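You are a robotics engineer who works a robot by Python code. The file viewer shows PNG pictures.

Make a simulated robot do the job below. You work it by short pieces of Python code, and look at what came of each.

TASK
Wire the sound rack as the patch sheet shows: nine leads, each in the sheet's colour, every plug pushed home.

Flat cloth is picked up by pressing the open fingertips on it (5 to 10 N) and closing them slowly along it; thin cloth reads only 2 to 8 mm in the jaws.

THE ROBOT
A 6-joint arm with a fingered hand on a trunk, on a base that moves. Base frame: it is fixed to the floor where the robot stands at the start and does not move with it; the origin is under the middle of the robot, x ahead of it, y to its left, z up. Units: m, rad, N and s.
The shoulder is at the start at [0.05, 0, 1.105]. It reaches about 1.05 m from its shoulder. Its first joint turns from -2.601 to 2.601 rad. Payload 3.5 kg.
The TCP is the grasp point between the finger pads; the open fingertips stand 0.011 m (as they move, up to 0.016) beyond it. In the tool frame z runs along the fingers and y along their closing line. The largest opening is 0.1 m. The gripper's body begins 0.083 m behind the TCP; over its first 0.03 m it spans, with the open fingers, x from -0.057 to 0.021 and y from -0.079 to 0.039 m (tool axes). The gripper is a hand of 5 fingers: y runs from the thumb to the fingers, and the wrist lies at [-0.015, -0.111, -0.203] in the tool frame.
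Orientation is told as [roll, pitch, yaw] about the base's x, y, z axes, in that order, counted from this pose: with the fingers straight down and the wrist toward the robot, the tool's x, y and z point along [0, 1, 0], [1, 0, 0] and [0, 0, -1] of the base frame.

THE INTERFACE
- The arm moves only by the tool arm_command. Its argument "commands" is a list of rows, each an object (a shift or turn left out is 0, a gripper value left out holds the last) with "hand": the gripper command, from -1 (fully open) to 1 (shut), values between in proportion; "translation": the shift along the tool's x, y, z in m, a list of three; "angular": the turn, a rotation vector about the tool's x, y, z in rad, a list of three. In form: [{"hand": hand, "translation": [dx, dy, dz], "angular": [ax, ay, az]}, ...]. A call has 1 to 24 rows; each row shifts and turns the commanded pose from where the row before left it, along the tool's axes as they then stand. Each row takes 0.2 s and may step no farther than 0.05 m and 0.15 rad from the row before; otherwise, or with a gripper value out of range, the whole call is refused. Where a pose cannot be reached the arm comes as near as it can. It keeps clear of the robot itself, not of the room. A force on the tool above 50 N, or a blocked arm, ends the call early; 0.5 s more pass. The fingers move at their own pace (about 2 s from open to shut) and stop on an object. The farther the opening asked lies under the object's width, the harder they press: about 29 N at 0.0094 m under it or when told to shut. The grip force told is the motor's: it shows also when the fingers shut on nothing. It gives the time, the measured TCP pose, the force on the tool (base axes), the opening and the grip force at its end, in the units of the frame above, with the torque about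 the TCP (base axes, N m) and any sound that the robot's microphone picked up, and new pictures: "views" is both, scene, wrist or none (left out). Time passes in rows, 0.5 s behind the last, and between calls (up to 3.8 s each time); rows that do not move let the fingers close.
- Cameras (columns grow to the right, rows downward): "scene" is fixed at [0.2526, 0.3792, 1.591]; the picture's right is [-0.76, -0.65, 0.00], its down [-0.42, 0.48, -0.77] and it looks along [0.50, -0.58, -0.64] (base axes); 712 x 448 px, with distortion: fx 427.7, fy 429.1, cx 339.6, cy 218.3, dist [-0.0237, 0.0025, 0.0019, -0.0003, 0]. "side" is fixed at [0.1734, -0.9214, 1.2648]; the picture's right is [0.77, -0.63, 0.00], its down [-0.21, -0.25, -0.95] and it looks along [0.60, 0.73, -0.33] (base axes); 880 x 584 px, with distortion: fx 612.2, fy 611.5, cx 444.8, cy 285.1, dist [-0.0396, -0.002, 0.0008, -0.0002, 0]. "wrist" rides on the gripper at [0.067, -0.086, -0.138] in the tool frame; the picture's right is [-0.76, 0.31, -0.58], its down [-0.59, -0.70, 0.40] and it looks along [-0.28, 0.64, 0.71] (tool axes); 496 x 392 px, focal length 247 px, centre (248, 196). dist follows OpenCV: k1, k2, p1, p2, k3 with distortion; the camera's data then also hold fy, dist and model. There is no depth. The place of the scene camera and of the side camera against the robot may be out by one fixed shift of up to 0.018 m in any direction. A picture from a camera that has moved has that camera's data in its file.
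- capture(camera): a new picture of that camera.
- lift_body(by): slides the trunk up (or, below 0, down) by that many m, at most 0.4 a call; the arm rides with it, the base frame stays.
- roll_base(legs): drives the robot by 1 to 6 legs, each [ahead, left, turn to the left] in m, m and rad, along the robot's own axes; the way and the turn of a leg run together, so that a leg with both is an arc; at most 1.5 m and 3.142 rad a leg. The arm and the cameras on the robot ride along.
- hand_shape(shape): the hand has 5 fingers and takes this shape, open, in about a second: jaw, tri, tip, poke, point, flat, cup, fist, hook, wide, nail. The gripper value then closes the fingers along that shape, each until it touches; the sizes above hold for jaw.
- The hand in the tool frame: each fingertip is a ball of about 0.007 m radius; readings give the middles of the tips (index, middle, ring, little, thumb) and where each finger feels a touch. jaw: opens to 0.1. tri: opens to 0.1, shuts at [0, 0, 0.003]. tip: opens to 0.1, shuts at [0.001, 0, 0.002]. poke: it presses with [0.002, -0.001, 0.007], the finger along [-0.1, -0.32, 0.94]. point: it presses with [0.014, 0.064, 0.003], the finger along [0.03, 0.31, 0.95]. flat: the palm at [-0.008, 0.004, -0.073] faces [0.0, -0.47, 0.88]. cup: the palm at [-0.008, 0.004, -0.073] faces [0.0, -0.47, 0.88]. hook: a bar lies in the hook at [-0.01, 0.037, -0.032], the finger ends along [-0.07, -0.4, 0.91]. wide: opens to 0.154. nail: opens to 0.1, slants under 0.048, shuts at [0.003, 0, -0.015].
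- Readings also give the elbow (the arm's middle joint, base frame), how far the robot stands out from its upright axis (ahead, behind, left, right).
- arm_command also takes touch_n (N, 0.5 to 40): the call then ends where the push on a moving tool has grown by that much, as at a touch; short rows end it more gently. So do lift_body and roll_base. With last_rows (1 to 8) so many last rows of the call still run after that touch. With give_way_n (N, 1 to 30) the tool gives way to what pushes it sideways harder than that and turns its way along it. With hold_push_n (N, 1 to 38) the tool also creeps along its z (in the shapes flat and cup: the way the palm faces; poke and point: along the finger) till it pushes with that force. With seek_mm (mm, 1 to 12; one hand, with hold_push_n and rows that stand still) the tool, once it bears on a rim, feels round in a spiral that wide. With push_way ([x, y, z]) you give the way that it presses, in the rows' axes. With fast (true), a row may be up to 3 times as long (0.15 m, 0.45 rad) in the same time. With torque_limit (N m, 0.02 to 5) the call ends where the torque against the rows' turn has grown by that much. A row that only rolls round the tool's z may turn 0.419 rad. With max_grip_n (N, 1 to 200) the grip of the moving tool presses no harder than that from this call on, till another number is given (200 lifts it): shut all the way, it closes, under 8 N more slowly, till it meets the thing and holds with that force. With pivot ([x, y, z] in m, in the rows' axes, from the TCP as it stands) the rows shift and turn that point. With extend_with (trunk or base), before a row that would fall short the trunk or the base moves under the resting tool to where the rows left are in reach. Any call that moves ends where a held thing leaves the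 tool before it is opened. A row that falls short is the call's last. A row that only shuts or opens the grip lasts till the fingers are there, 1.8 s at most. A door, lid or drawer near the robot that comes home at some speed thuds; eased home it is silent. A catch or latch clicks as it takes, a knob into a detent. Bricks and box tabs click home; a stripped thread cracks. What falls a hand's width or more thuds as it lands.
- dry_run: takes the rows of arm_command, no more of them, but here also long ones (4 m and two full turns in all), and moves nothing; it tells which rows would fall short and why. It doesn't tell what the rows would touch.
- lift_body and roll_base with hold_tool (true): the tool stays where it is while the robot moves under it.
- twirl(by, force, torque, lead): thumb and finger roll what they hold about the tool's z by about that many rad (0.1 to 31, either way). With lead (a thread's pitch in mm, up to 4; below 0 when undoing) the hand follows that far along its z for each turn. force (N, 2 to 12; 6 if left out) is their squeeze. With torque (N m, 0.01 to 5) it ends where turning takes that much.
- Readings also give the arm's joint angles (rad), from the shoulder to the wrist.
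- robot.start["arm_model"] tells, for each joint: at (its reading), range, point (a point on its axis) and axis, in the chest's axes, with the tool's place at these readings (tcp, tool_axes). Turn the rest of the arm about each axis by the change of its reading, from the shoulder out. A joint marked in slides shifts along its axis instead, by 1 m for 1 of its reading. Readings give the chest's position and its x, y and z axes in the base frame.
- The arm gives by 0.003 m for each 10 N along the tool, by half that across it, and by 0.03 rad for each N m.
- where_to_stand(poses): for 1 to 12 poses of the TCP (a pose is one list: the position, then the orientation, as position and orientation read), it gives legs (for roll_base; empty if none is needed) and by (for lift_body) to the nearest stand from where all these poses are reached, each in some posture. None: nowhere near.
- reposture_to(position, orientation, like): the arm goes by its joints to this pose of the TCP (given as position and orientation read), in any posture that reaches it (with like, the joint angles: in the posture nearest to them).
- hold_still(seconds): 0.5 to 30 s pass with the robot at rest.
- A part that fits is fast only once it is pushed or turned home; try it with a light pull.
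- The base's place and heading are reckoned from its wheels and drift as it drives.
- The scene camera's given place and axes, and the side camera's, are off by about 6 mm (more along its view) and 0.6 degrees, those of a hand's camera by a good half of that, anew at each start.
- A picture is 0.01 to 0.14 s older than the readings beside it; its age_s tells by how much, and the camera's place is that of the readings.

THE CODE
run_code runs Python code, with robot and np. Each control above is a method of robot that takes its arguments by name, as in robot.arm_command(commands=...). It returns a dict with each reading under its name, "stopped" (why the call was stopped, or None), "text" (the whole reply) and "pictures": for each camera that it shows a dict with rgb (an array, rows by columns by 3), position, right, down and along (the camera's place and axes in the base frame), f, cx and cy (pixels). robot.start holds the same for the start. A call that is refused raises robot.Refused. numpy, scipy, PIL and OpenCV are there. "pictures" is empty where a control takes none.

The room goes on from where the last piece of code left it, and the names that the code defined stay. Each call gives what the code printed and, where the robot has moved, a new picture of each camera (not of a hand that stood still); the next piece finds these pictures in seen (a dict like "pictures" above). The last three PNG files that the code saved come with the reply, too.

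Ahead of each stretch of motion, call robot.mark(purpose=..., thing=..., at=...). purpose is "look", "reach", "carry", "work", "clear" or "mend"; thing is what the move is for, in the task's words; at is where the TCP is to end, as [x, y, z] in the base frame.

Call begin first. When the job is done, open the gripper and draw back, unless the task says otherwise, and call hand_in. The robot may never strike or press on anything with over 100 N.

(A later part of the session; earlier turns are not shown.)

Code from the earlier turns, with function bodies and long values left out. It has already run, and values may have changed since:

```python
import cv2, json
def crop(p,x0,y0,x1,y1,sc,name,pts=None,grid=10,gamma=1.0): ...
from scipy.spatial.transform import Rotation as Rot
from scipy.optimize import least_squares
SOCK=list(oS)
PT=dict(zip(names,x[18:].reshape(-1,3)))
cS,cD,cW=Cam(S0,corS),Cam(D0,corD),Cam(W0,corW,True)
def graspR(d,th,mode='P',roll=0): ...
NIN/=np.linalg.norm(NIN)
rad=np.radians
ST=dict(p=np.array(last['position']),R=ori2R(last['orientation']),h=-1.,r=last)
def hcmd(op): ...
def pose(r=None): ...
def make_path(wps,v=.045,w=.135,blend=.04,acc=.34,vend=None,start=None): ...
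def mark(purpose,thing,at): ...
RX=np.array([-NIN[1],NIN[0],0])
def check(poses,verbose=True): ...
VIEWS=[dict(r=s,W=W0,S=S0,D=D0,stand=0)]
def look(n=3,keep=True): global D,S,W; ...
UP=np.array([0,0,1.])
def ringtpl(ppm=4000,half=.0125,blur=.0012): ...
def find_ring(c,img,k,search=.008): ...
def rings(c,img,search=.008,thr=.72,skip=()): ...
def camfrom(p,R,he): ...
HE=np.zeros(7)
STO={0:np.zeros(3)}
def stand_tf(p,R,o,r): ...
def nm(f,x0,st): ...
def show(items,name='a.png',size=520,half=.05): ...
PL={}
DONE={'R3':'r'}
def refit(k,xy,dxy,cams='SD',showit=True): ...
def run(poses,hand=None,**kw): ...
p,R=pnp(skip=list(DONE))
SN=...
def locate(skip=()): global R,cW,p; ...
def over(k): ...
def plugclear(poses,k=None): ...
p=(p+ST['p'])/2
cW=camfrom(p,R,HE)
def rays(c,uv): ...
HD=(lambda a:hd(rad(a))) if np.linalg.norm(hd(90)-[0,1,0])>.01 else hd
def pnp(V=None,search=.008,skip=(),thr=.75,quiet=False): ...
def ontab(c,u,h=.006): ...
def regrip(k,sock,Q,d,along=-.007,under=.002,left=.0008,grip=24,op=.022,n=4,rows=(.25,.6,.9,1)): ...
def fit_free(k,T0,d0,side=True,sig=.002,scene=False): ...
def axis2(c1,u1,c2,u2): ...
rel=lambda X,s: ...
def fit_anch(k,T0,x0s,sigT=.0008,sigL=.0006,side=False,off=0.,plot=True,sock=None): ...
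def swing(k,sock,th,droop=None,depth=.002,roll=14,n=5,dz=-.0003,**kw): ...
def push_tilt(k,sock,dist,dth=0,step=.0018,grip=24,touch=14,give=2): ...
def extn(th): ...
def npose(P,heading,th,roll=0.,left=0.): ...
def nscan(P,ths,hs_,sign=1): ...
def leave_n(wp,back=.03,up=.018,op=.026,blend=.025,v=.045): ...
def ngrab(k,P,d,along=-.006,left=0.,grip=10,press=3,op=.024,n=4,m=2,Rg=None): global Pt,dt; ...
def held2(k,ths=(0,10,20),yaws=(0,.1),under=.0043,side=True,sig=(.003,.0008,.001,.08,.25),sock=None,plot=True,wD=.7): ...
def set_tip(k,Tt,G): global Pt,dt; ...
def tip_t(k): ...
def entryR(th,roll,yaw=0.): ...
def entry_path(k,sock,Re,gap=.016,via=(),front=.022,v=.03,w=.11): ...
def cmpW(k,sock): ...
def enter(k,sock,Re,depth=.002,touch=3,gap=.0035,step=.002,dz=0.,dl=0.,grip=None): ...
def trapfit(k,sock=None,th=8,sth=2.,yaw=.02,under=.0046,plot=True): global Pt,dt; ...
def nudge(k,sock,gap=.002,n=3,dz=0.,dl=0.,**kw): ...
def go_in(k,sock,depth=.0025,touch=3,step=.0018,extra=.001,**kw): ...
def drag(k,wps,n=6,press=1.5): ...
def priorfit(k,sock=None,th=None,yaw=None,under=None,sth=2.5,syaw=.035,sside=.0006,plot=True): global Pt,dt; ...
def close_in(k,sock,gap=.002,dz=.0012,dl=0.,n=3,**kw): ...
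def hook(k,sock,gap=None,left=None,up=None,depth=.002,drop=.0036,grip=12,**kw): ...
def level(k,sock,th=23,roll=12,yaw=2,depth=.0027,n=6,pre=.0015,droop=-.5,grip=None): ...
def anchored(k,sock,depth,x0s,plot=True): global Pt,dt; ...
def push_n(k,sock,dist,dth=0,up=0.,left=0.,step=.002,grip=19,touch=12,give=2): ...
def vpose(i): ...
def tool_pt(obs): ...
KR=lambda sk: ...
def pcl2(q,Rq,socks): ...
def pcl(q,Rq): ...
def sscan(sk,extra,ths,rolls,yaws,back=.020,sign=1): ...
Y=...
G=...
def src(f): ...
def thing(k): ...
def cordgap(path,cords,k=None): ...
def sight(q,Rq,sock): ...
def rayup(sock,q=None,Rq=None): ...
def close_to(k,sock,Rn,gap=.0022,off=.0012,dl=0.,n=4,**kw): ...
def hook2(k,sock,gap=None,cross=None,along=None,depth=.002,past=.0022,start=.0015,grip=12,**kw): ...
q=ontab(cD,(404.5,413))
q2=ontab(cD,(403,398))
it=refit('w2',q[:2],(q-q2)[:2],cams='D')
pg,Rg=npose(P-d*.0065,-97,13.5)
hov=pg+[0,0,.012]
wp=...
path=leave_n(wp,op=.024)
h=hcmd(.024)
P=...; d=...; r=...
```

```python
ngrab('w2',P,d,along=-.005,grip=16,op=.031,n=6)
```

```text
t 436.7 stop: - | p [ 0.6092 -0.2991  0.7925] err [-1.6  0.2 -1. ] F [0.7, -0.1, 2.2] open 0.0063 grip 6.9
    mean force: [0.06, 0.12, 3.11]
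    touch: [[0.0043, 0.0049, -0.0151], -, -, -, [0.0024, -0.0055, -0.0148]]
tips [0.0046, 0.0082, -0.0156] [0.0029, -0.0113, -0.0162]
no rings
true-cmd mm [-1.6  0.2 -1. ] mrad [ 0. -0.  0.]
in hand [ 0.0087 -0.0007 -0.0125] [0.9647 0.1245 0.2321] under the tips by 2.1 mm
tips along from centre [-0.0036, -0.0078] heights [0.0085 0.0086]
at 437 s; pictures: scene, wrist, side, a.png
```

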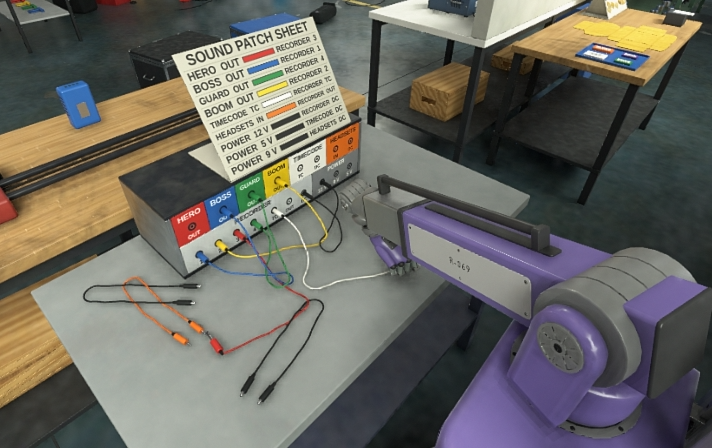

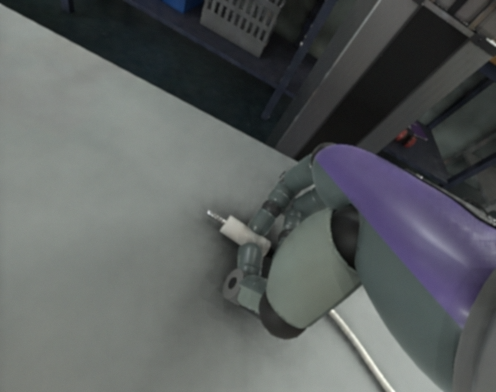

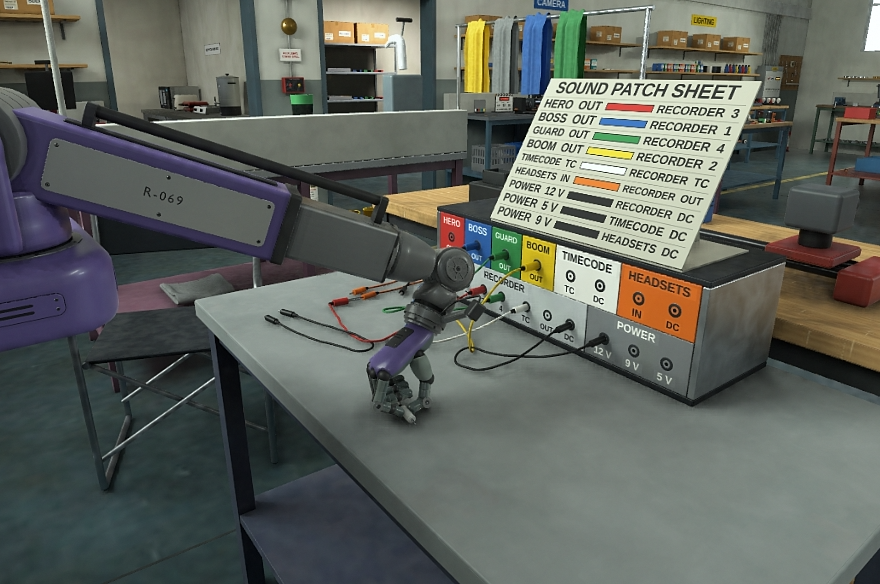

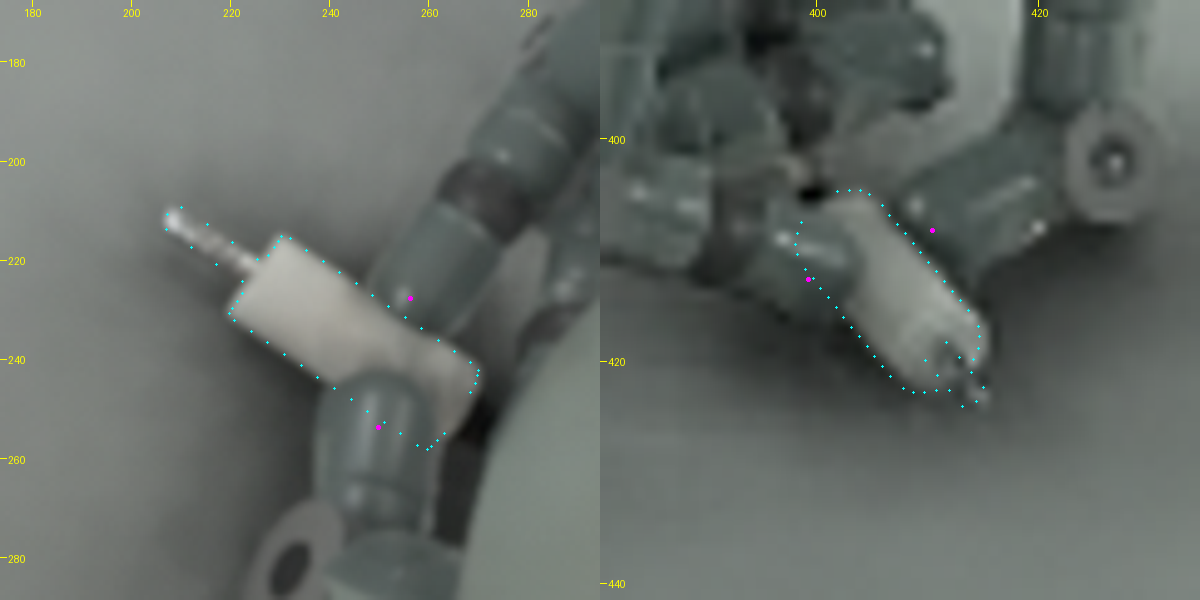

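```python
p0=ST['p'].copy();R0_=ST['R'].copy()
pa=make_path([(p0+[.002,0,.018],Rot.from_rotvec([0,0,.1]).as_matrix()@R0_),(np.array([.69,-.315,.865]),graspR(HD(-60),rad(15))),(np.array([.81,-.31,.922]),graspR(HD(-30),rad(18),roll=rad(6)))],v=.03,w=.11,blend=.02,acc=.2);check(pa)
mark('carry',thing('w2')+' to '+SN['TTC'],PT['TTC']-NIN*.04)
r=run(pa,1.,max_grip_n=16);print(r['fingertips'][0],r['fingertips'][4])
robot.capture(camera='wrist');locate();Pt,dt=held2('w2',ths=(6,12),yaws=(.08,.2),under=.0038)
```

```text
15 rows; margin 0.075 (joint 4, row 0) max step [0.02 0.02 0.   0.01 0.05 0.06 0.08] end [ 0.24  1.44  0.    0.13  2.52  1.37 -1.06] | table 0.007 (0, 12) rack 0.120 (14, 16)
t 440.2 stop: - | p [ 0.812  -0.3127  0.9209] err [ 2.  -2.7 -1.1] F [0.3, 0.4, 0.0] open 0.0033 grip 7.5
    touch: [[0.0036, 0.0041, -0.0138], -, -, -, [0.0006, -0.0045, -0.0109]]
[0.0046, 0.0082, -0.0156] [0.0029, -0.0111, -0.0149]
pnp 2 rings; shift [-1.8 -0.1  0.2 -0.4  0.   1.4] rms px 0.12 bad []
true-cmd mm [ 0.2 -2.8 -0.9] mrad [ 0.  1. -4.]
-2.869 along -6.4 side 0.4 under 5.9 yaw 0.100 theta_rel 10.2
-2.869 along -6.4 side 0.4 under 5.9 yaw 0.100 theta_rel 10.2
-2.869 along -6.4 side 0.4 under 5.9 yaw 0.100 theta_rel 10.2
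at 440 s; pictures: scene, wrist, side, a.png
```

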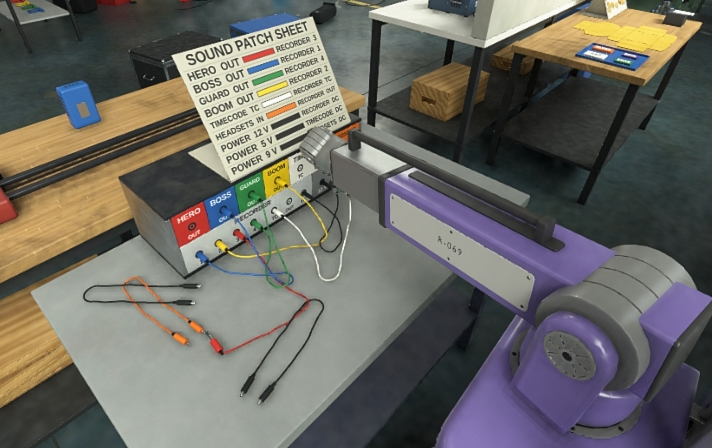

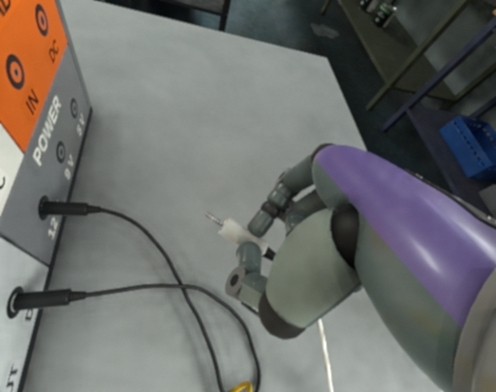

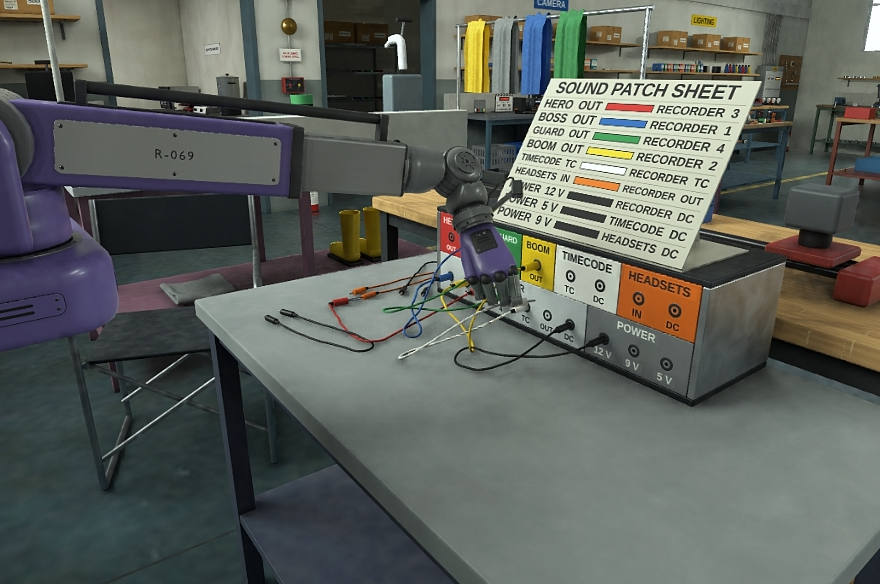

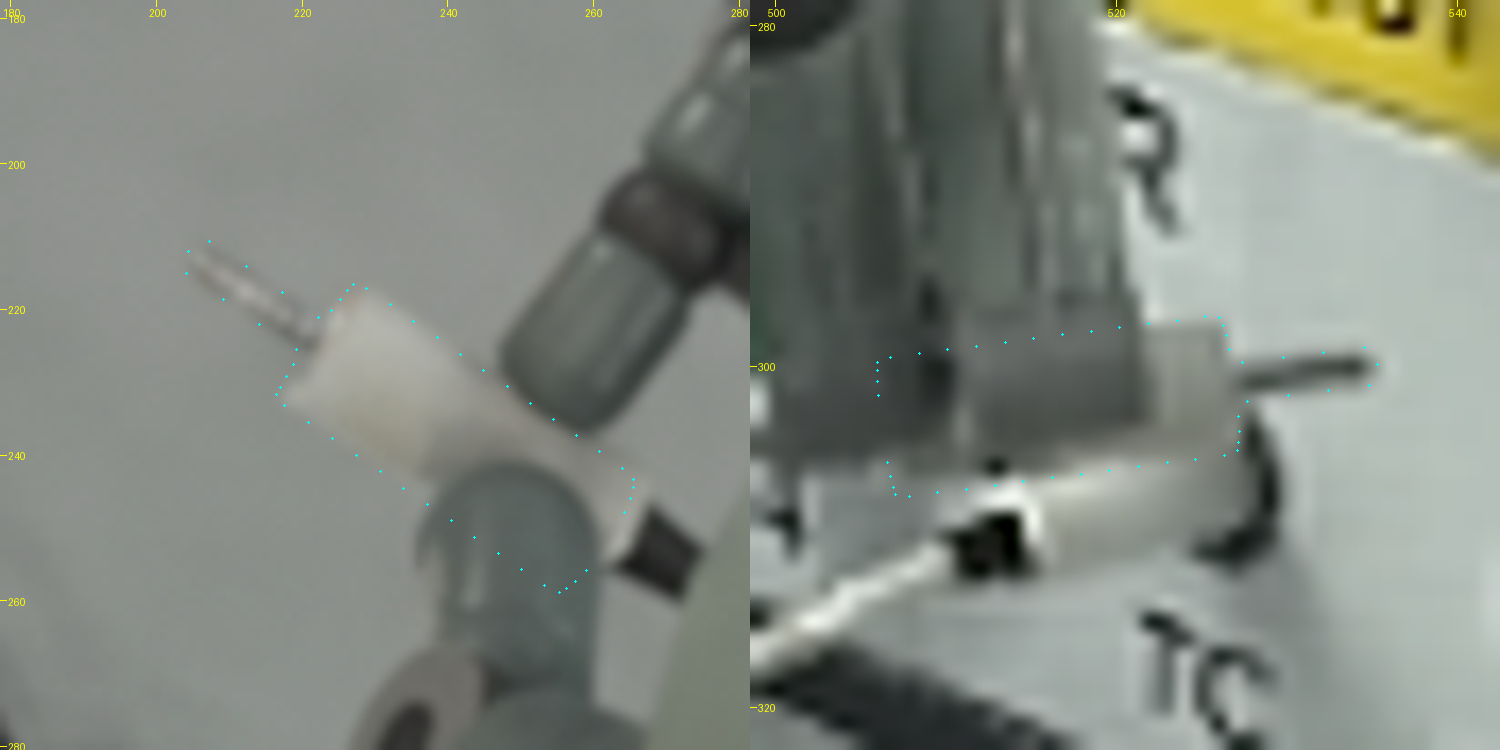

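```python
Re=entryR(19,8,4);print((Re@dt)@RX,(Re@dt)[2]);sscan('TTC',[],[19,22],[8],[2,4],back=.017)
pe=PT['TTC']-NIN*.010+UP*.001-Re@tip_t('w2')
path=make_path([(pe-NIN*.025,Re),(pe,Re)],v=.025,w=.10,blend=.02,acc=.22);check(path);plugclear(path,'w2')
mark('carry',thing('w2')+' to '+SN['TTC'],pe)
r=run(path,1.);print(r['fingertips'][0],r['fingertips'][4])
robot.capture(camera='wrist');locate(skip=['TTC']);priorfit('w2','TTC',sth=1.5);print('lens',rel(p+R@np.array([.067,-.086,-.138]),'TTC'))
```

```text
-0.050921199040931606 0.13610517415951137
TTC with []
y  2 t 19  |r  8 m 0.21 rack 12 pl 34 BOOM/12
y  2 t 22  |r  8 m 0.21 rack 12 pl 34 BOOM/12
y  4 t 19  |r  8 m 0.20 rack 11 pl 34 BOOM/12
y  4 t 22  |r  8 m 0.20 rack 12 pl 34 BOOM/12
11 rows; margin 0.194 (joint 4, row 8) max step [0.   0.   0.   0.01 0.03 0.05 0.09] end [ 0.25  1.46  0.    0.18  2.67  1.08 -1.57] | table 0.135 (0, 2) rack 0.037 (10, 0)
gap to seated plugs 0.035, pin to rack 0.010
t 442.7 stop: - | p [ 0.9228 -0.297   0.9255] err [ 3.1 -2.9 -0.8] F [0.4, -0.2, -0.4] open 0.0031 grip 7.6
    touch: [[0.0025, 0.0057, -0.0125], -, -, -, [0.0004, -0.0051, -0.0089]]
[0.0042, 0.0086, -0.0148] [0.0029, -0.0111, -0.0149]
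no rings
true-cmd mm [ 3.1 -2.9 -0.8] mrad [-1. -0. -9.]
-1.766 along -5.4 side -0.1 under 5.1 yaw 0.046 theta_rel 10.6
tip: gap 7.9 left -0.9 up 0.5 mm; axis left -0.006 up 0.139
lens [ 27.3  64.5 148.2]
at 443 s; pictures: scene, wrist, side, a.png
```

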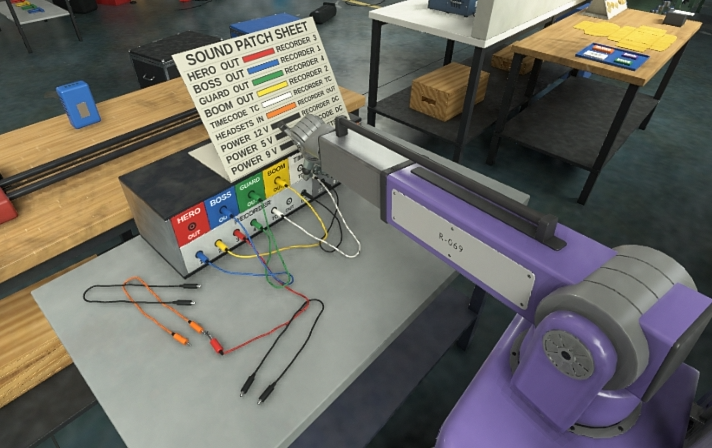

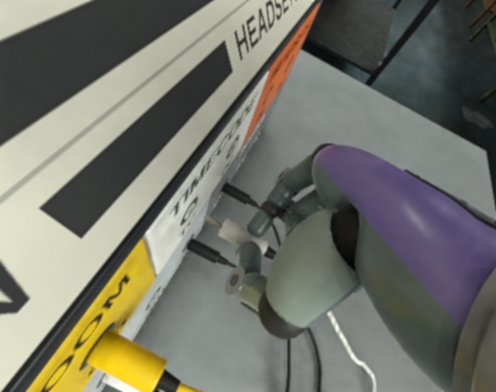

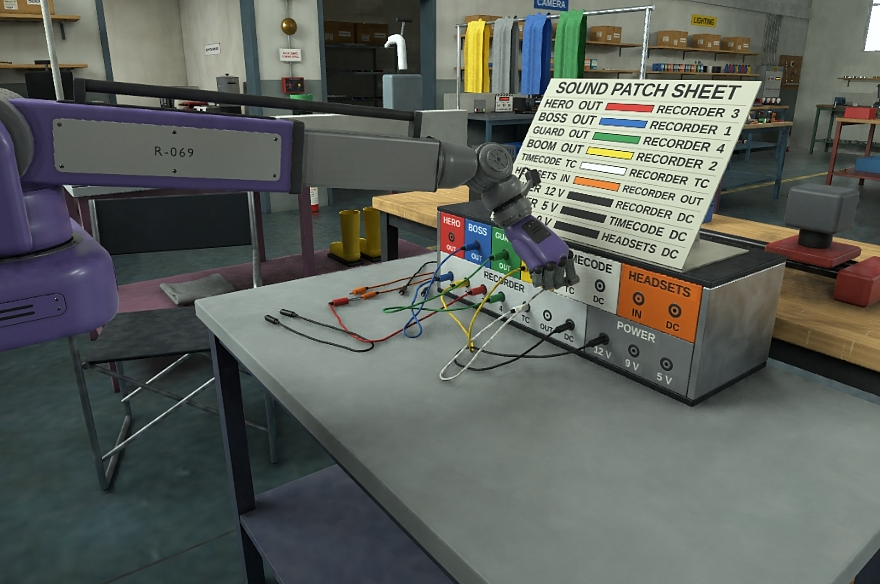

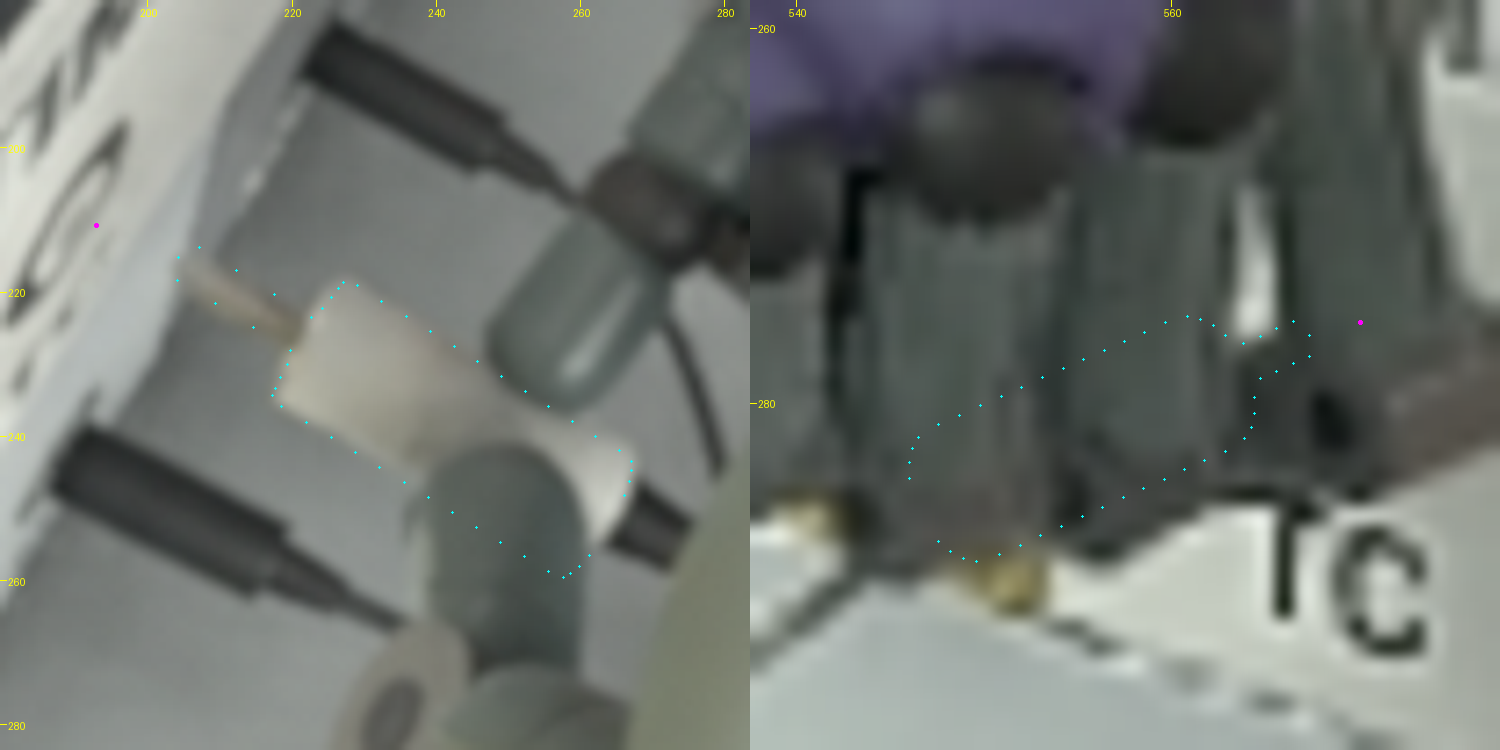

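```python
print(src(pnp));
locate();priorfit('w2','TTC',sth=1.5)
```

```text
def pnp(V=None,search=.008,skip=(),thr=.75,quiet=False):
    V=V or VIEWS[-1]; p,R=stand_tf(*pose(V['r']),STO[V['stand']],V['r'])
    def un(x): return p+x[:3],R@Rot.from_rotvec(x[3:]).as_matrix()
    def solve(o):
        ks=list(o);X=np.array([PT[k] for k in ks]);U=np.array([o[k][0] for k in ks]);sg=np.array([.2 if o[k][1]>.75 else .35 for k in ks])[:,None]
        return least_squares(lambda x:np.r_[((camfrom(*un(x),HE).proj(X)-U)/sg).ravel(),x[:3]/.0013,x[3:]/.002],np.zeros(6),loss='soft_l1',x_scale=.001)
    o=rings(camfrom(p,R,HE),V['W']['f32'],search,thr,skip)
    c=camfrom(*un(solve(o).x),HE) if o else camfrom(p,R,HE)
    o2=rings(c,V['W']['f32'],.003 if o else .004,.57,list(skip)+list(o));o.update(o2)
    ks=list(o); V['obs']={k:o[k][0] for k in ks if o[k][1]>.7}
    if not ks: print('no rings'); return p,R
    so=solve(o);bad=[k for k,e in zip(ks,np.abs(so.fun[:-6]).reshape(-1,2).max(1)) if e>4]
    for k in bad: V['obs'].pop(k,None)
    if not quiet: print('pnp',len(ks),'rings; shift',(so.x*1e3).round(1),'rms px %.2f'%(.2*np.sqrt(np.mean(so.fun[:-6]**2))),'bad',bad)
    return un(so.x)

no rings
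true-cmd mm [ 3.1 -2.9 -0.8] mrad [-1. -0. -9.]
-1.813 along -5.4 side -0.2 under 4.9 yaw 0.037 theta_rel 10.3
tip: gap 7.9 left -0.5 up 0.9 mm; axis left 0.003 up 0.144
at 443 s; pictures: a.png
```

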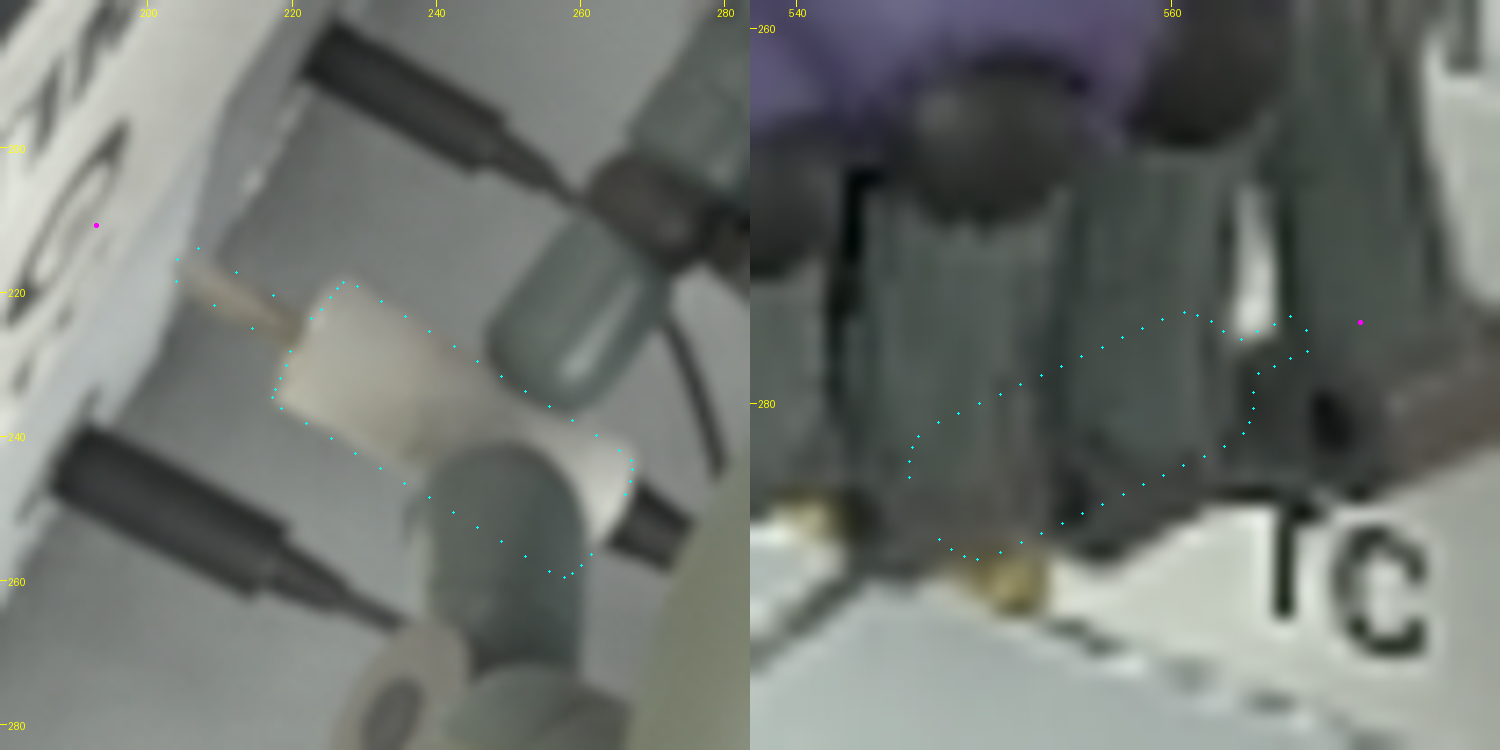

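```python
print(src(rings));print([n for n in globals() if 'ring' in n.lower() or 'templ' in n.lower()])
u=cW.proj(PT['TTC']);u2=cW.proj(PT['TDC']);print(u,u2)
crop(W,160,110,270,250,8,'a.png',pts=[u,u2])
```

```text
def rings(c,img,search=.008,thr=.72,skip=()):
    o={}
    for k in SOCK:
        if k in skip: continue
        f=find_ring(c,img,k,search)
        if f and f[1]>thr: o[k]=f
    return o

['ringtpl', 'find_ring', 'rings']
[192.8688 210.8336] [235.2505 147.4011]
at 443 s; pictures: a.png
```

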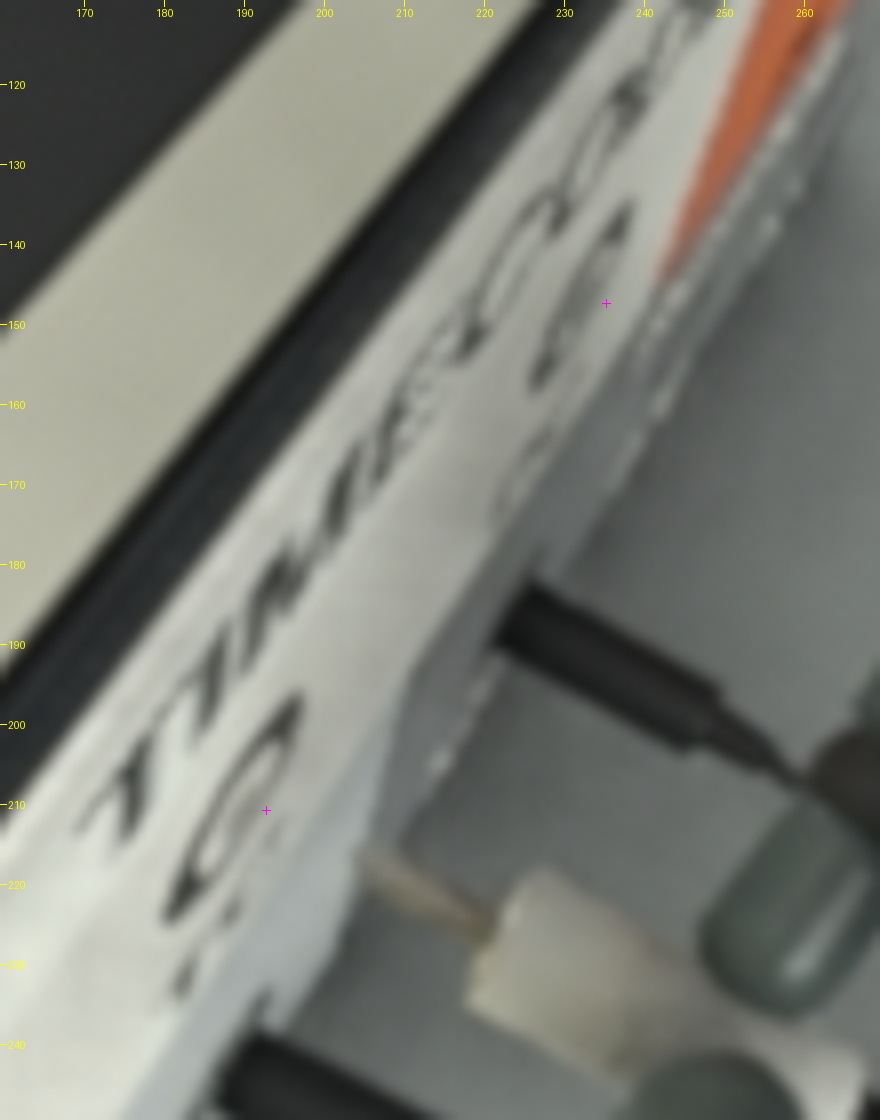

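```python
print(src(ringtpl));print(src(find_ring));print(SOCK if isinstance(SOCK,(list,dict)) else None)
for k in('TTC','TDC'): print(k,find_ring(cW,W['f32'],k,.008))
```

```text
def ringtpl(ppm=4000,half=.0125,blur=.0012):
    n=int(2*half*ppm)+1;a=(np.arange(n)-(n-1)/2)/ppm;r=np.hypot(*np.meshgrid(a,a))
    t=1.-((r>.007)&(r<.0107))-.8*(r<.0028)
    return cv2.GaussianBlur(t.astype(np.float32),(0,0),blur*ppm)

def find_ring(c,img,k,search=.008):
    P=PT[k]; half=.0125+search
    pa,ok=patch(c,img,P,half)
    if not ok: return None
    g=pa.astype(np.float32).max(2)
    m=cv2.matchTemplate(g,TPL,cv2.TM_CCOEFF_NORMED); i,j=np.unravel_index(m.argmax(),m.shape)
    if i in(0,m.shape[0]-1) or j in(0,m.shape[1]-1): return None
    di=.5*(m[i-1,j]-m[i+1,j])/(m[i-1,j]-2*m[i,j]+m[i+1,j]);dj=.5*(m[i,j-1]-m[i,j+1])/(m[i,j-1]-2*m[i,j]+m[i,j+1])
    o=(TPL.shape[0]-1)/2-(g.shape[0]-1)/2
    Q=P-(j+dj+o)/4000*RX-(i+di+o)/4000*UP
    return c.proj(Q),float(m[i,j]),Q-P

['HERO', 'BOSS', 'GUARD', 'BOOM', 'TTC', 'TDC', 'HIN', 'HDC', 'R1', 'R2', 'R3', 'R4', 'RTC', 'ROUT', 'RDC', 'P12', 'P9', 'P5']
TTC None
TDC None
at 443 s; pictures: none, as the robot has not moved
```

```python
def graze(k,c=None,img=None,h=.0008,srch=7,excl=None,quiet=False):
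    """image shift of a socket's ring against the model, for grazing views"""
    c=c or cW;g=(W['f32'] if img is None else img).max(2).astype(np.float32);u=c.proj(PT[k]);n=24;ss=4
    x0,y0=int(round(u[0]))-n,int(round(u[1]))-n;a=(np.arange((2*n+1)*ss)+.5)/ss-.5
    U=np.stack(np.meshgrid(x0+a,y0+a),-1).reshape(-1,2);dr=rays(c,U)
    def rad_(hh):
        t=((PT[k]-NIN*hh-c.t)@NIN)/(dr@NIN);X=c.t+dr*t[:,None]-PT[k]+NIN*hh;return np.where(t>0,np.linalg.norm(X,axis=1),9).reshape(len(a),len(a))
    r0=rad_(0);T=1.-.9*(r0<.0107)
    for hh in np.linspace(0,h,4): T=np.where(rad_(hh)<.007,.85,T)
    T=np.where(rad_(h)<(.0028 if k not in('RTC','TTC','ROUT','HIN') else .002),.3,T)
    T=cv2.GaussianBlur(T.astype(np.float32),(0,0),.9*ss);M=cv2.dilate((r0<.0107).astype(np.uint8),np.ones((3*ss+1,3*ss+1),np.uint8))>0
    T=T[ss//2::ss,ss//2::ss];M=M[ss//2::ss,ss//2::ss];yy,xx=np.nonzero(M);tv=T[M]
    xs=(x0+xx+.125).astype(np.float32);ys=(y0+yy+.125).astype(np.float32)
    def sc(s):
        X,Y_=xs+np.float32(s[0]),ys+np.float32(s[1]);v=cv2.remap(g,X[None],Y_[None],cv2.INTER_LINEAR)[0];m=np.ones(len(v),bool) if excl is None else ~excl(X,Y_)
        return np.corrcoef(v[m],tv[m])[0,1]
    G_=[(sc((i,j)),i,j) for i in np.arange(-srch,srch+.1,.5) for j in np.arange(-srch,srch+.1,.5)];b=max(G_)
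    o=nm(lambda s:-sc(s),np.array(b[1:]),[.3,.3])
    if not quiet: print(k,'shift px',o.x.round(2),'ncc %.2f'%-o.fun)
    return u+o.x,-o.fun
for h in(0,.0005,.001,.0015):
    for k in('TTC','TDC'): graze(k,h=h)
```

```text
TTC shift px [-3.62 -0.43] ncc 0.91
TDC shift px [-3.33 -0.14] ncc 0.92
TTC shift px [-3.57 -0.43] ncc 0.89
TDC shift px [-3.13 -0.17] ncc 0.88
TTC shift px [-3.55 -0.4 ] ncc 0.88
TDC shift px [-3.13 -0.12] ncc 0.87
TTC shift px [-3.6  -0.43] ncc 0.89
TDC shift px [-3.14 -0.2 ] ncc 0.85
at 443 s; pictures: none, as the robot has not moved
```

```python
OFF=np.zeros(3);OFFAT=np.zeros(3)
def pnp(V=None,search=.008,skip=(),thr=.75,quiet=False):
    global OFF,OFFAT
    V=V or VIEWS[-1]; p0,R=stand_tf(*pose(V['r']),STO[V['stand']],V['r'])
    p=p0+(OFF if np.linalg.norm(p0-OFFAT)<.04 else 0)
    def un(x): return p+x[:3],R@Rot.from_rotvec(x[3:]).as_matrix()
    def solve(o):
        ks=list(o);X=np.array([PT[k] for k in ks]);U=np.array([o[k][0] for k in ks]);sg=np.array([.2 if o[k][1]>.75 else .35 for k in ks])[:,None]
        return least_squares(lambda x:np.r_[((camfrom(*un(x),HE).proj(X)-U)/sg).ravel(),x[:3]/.0013,x[3:]/.002],np.zeros(6),loss='soft_l1',x_scale=.001)
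    c=camfrom(p,R,HE);o={};img=V['W']['f32']
    gz=[]
    for k in SOCK:
        e=PT[k]-c.t;L=np.linalg.norm(e);u=c.proj(PT[k])
        if k not in skip and e@c.R[:,2]>.03 and L<.3 and .06<e@NIN/L<.3 and 25<u[0]<471 and 25<u[1]<367: gz.append(k)
    o=rings(c,img,search,thr,list(skip)+gz)
    for k in gz:
        u,s=graze(k,c,img,h=.0003,srch=5,quiet=True)
        if s>.8: o[k]=(u,s)
    c=camfrom(*un(solve(o).x),HE) if o else c
    o2=rings(c,img,.003 if o else .004,.57,list(skip)+list(o)+gz);o.update(o2)
    ks=list(o); V['obs']={k:o[k][0] for k in ks if o[k][1]>.7}
    if not ks: print('no rings; offset',((p-p0)*1e3).round(1)); return p,R
    so=solve(o);bad=[k for k,e in zip(ks,np.abs(so.fun[:-6]).reshape(-1,2).max(1)) if e>4]
    for k in bad: V['obs'].pop(k,None)
    q,Rq=un(so.x);OFF=q-p0;OFFAT=p0
    if not quiet: print('pnp',ks,'offset',(OFF*1e3).round(1),(so.x[3:]*1e3).round(1),'rms px %.2f'%(.2*np.sqrt(np.mean(so.fun[:-6]**2))),'bad',bad)
    return q,Rq
locate();priorfit('w2','TTC',th=10.2,under=.0055,sth=1.5)
```

```text
pnp ['TTC', 'TDC', 'HIN', 'ROUT'] offset [-2.3 -0.8  0.4] [-1.2 -0.7  0.3] rms px 0.11 bad []
true-cmd mm [ 0.9 -3.7 -0.5] mrad [ -2.   0. -10.]
-1.825 along -5.3 side 0.0 under 5.1 yaw 0.034 theta_rel 9.9
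tip: gap 10.2 left -1.5 up 1.2 mm; axis left 0.004 up 0.151
at 443 s; pictures: a.png
```

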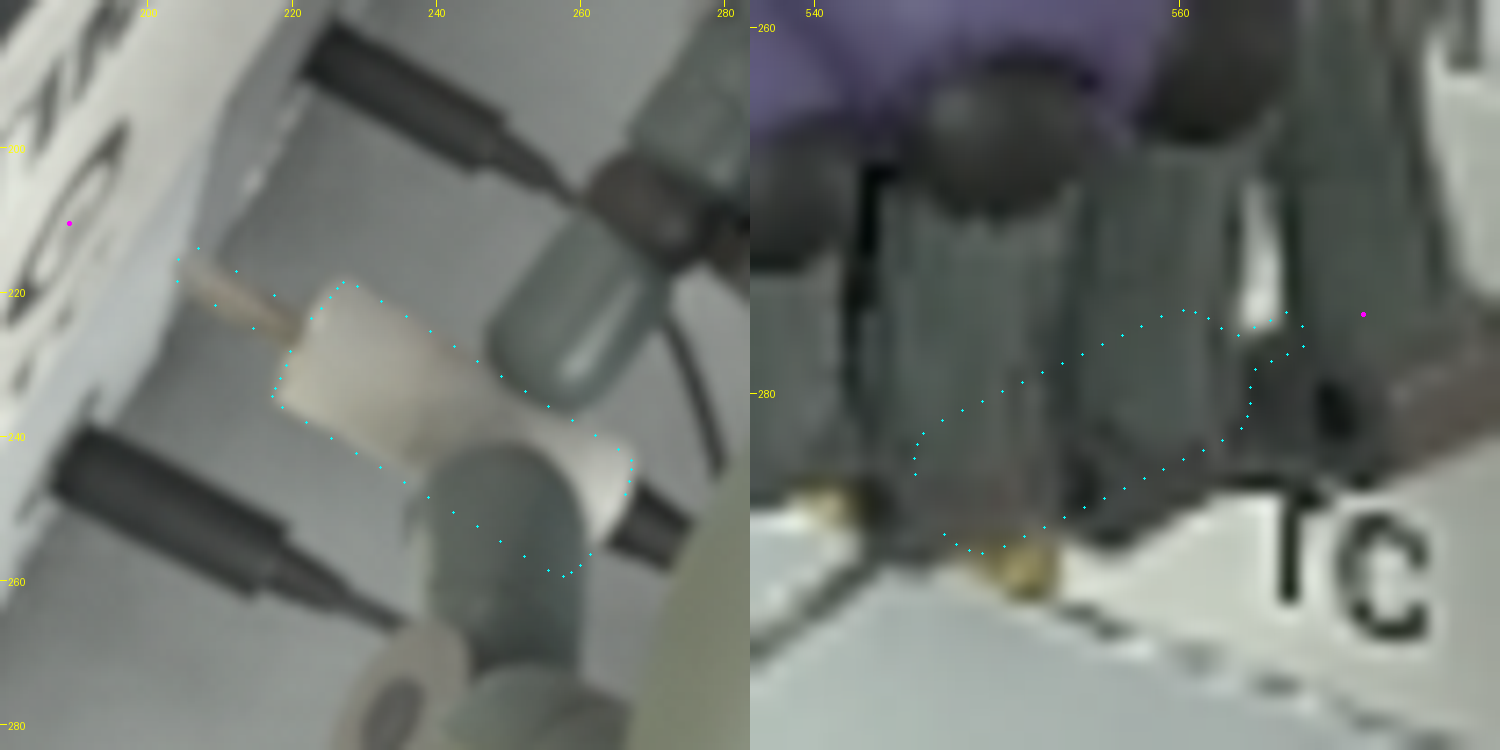

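```python
close_to('w2','TTC',entryR(20,8,4),gap=.0022,off=.002,th=10.2,under=.0055,sth=1.5)
```

```text
1 rows; margin 0.191 (joint 4, row 0) max step [0.   0.   0.   0.   0.01 0.02 0.  ] end [ 0.25  1.46  0.    0.18  2.67  1.06 -1.56] | table 0.138 (0, 7) rack 0.029 (0, 0)
t 443.8 stop: - | p [ 0.9299 -0.296   0.9257] err [ 1.9 -3.6 -0.6] F [0.0, -0.4, 0.3] open 0.0031 grip 7.3
    touch: [[0.0021, 0.006, -0.0121], -, -, -, [0.0013, -0.0047, -0.0094]]
tips [0.0042, 0.0086, -0.0148] [0.0029, -0.0111, -0.0149]
pnp ['TDC', 'HIN'] offset [-0.7 -0.3 -0.2] [ 0.2 -0.1 -0.1] rms px 0.01 bad []
true-cmd mm [ 1.3 -3.9 -0.8] mrad [ 0.  1. -9.]
by the joints: tip: gap 3.4 left 0.0 up 2.0 mm; axis left 0.012 up 0.168
-1.926 along -5.2 side 0.1 under 5.3 yaw 0.034 theta_rel 10.3
tip: gap 2.0 left 0.6 up 1.0 mm; axis left 0.013 up 0.161
lens [ 24.1  65.1 148.6]
at 444 s; pictures: scene, wrist, side, a.png
```

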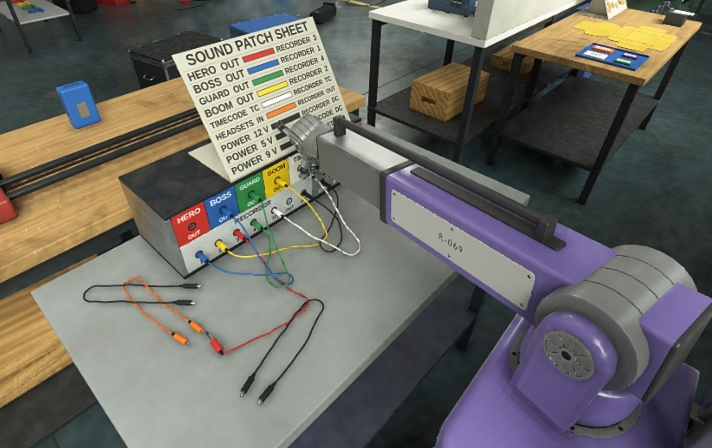

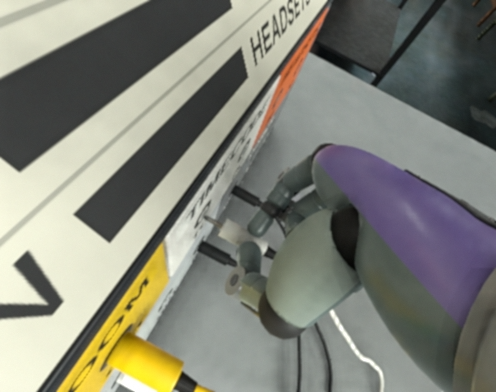

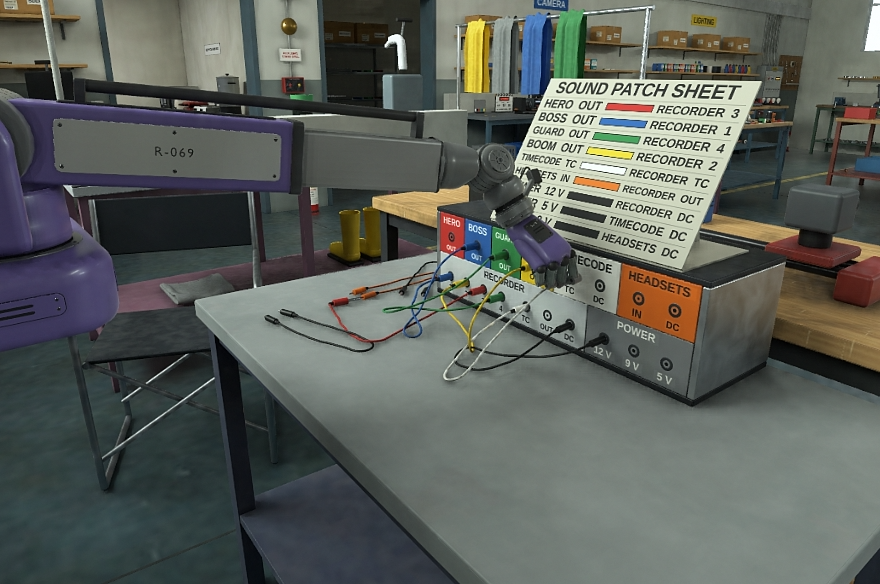

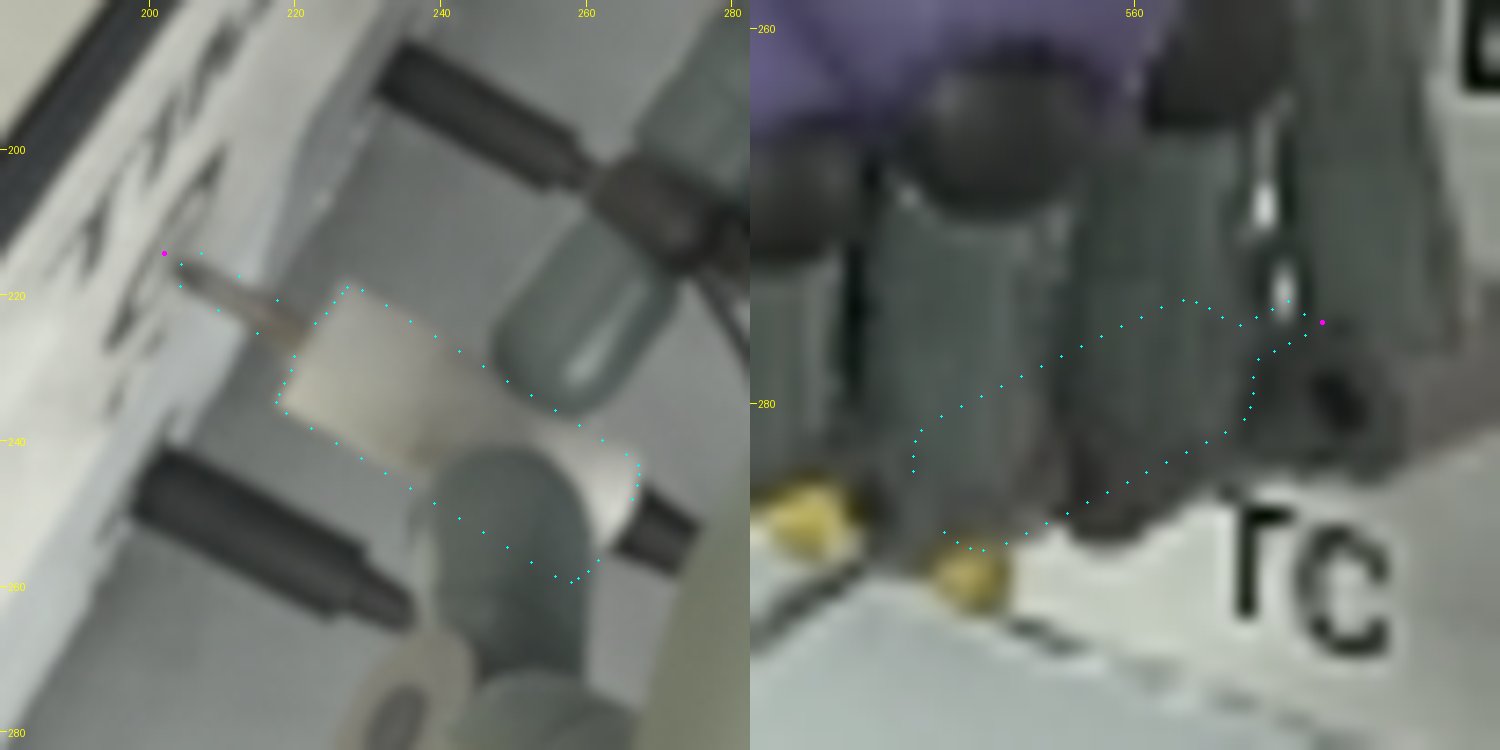

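```python
hook2('w2','TTC',cross=.0005,along=.0008,start=.0015,past=.0018,depth=.0025,sth=2)
Q,d=anchored('w2','TTC',.0015,[(0,.18),(.03,.25)])
```

```text
gap 2.0 cross 0.5 along 0.8
t 445.1 stop: - | p [ 0.9339 -0.2957  0.9234] err [ 1.5 -1.6 -0.7] F [-1.8, -0.4, 0.5] open 0.0027 grip 6.4
    touch: [[0.0035, 0.0054, -0.0124], -, -, -, [0.0003, -0.005, -0.0084]]
tips [0.0042, 0.0086, -0.0148] [0.0029, -0.0111, -0.0149] [-0.02, -0.03, -0.03]
pnp ['TDC', 'HIN'] offset [-0.8 -0.9  1.6] [-0.5  0.1  0.2] rms px 0.03 bad []
true-cmd mm [ 0.7 -2.5  0.8] mrad [ -1.   0. -10.]
by the joints: tip: gap -2.0 left 1.0 up -1.3 mm; axis left 0.012 up 0.161
-1.935 along -4.9 side 0.2 under 5.0 yaw 0.031 theta_rel 9.1
tip: gap -1.6 left 0.3 up 1.5 mm; axis left 0.012 up 0.183
-1.926 [ 0.0001 -0.0002  0.0003  0.0067  0.1713]
-1.926 [ 0.0001 -0.0002  0.0003  0.0068  0.1713]
droop 9.7; pinch along -4.7 above axis 5.7 mm; theta_rel 9.8 [ 0.0072 -0.0005 -0.0085] [0.9845 0.0382 0.1711]
tip: gap -1.6 left -0.2 up 0.3 mm; axis left 0.007 up 0.169
at 445 s; pictures: scene, wrist, side, a.png
```

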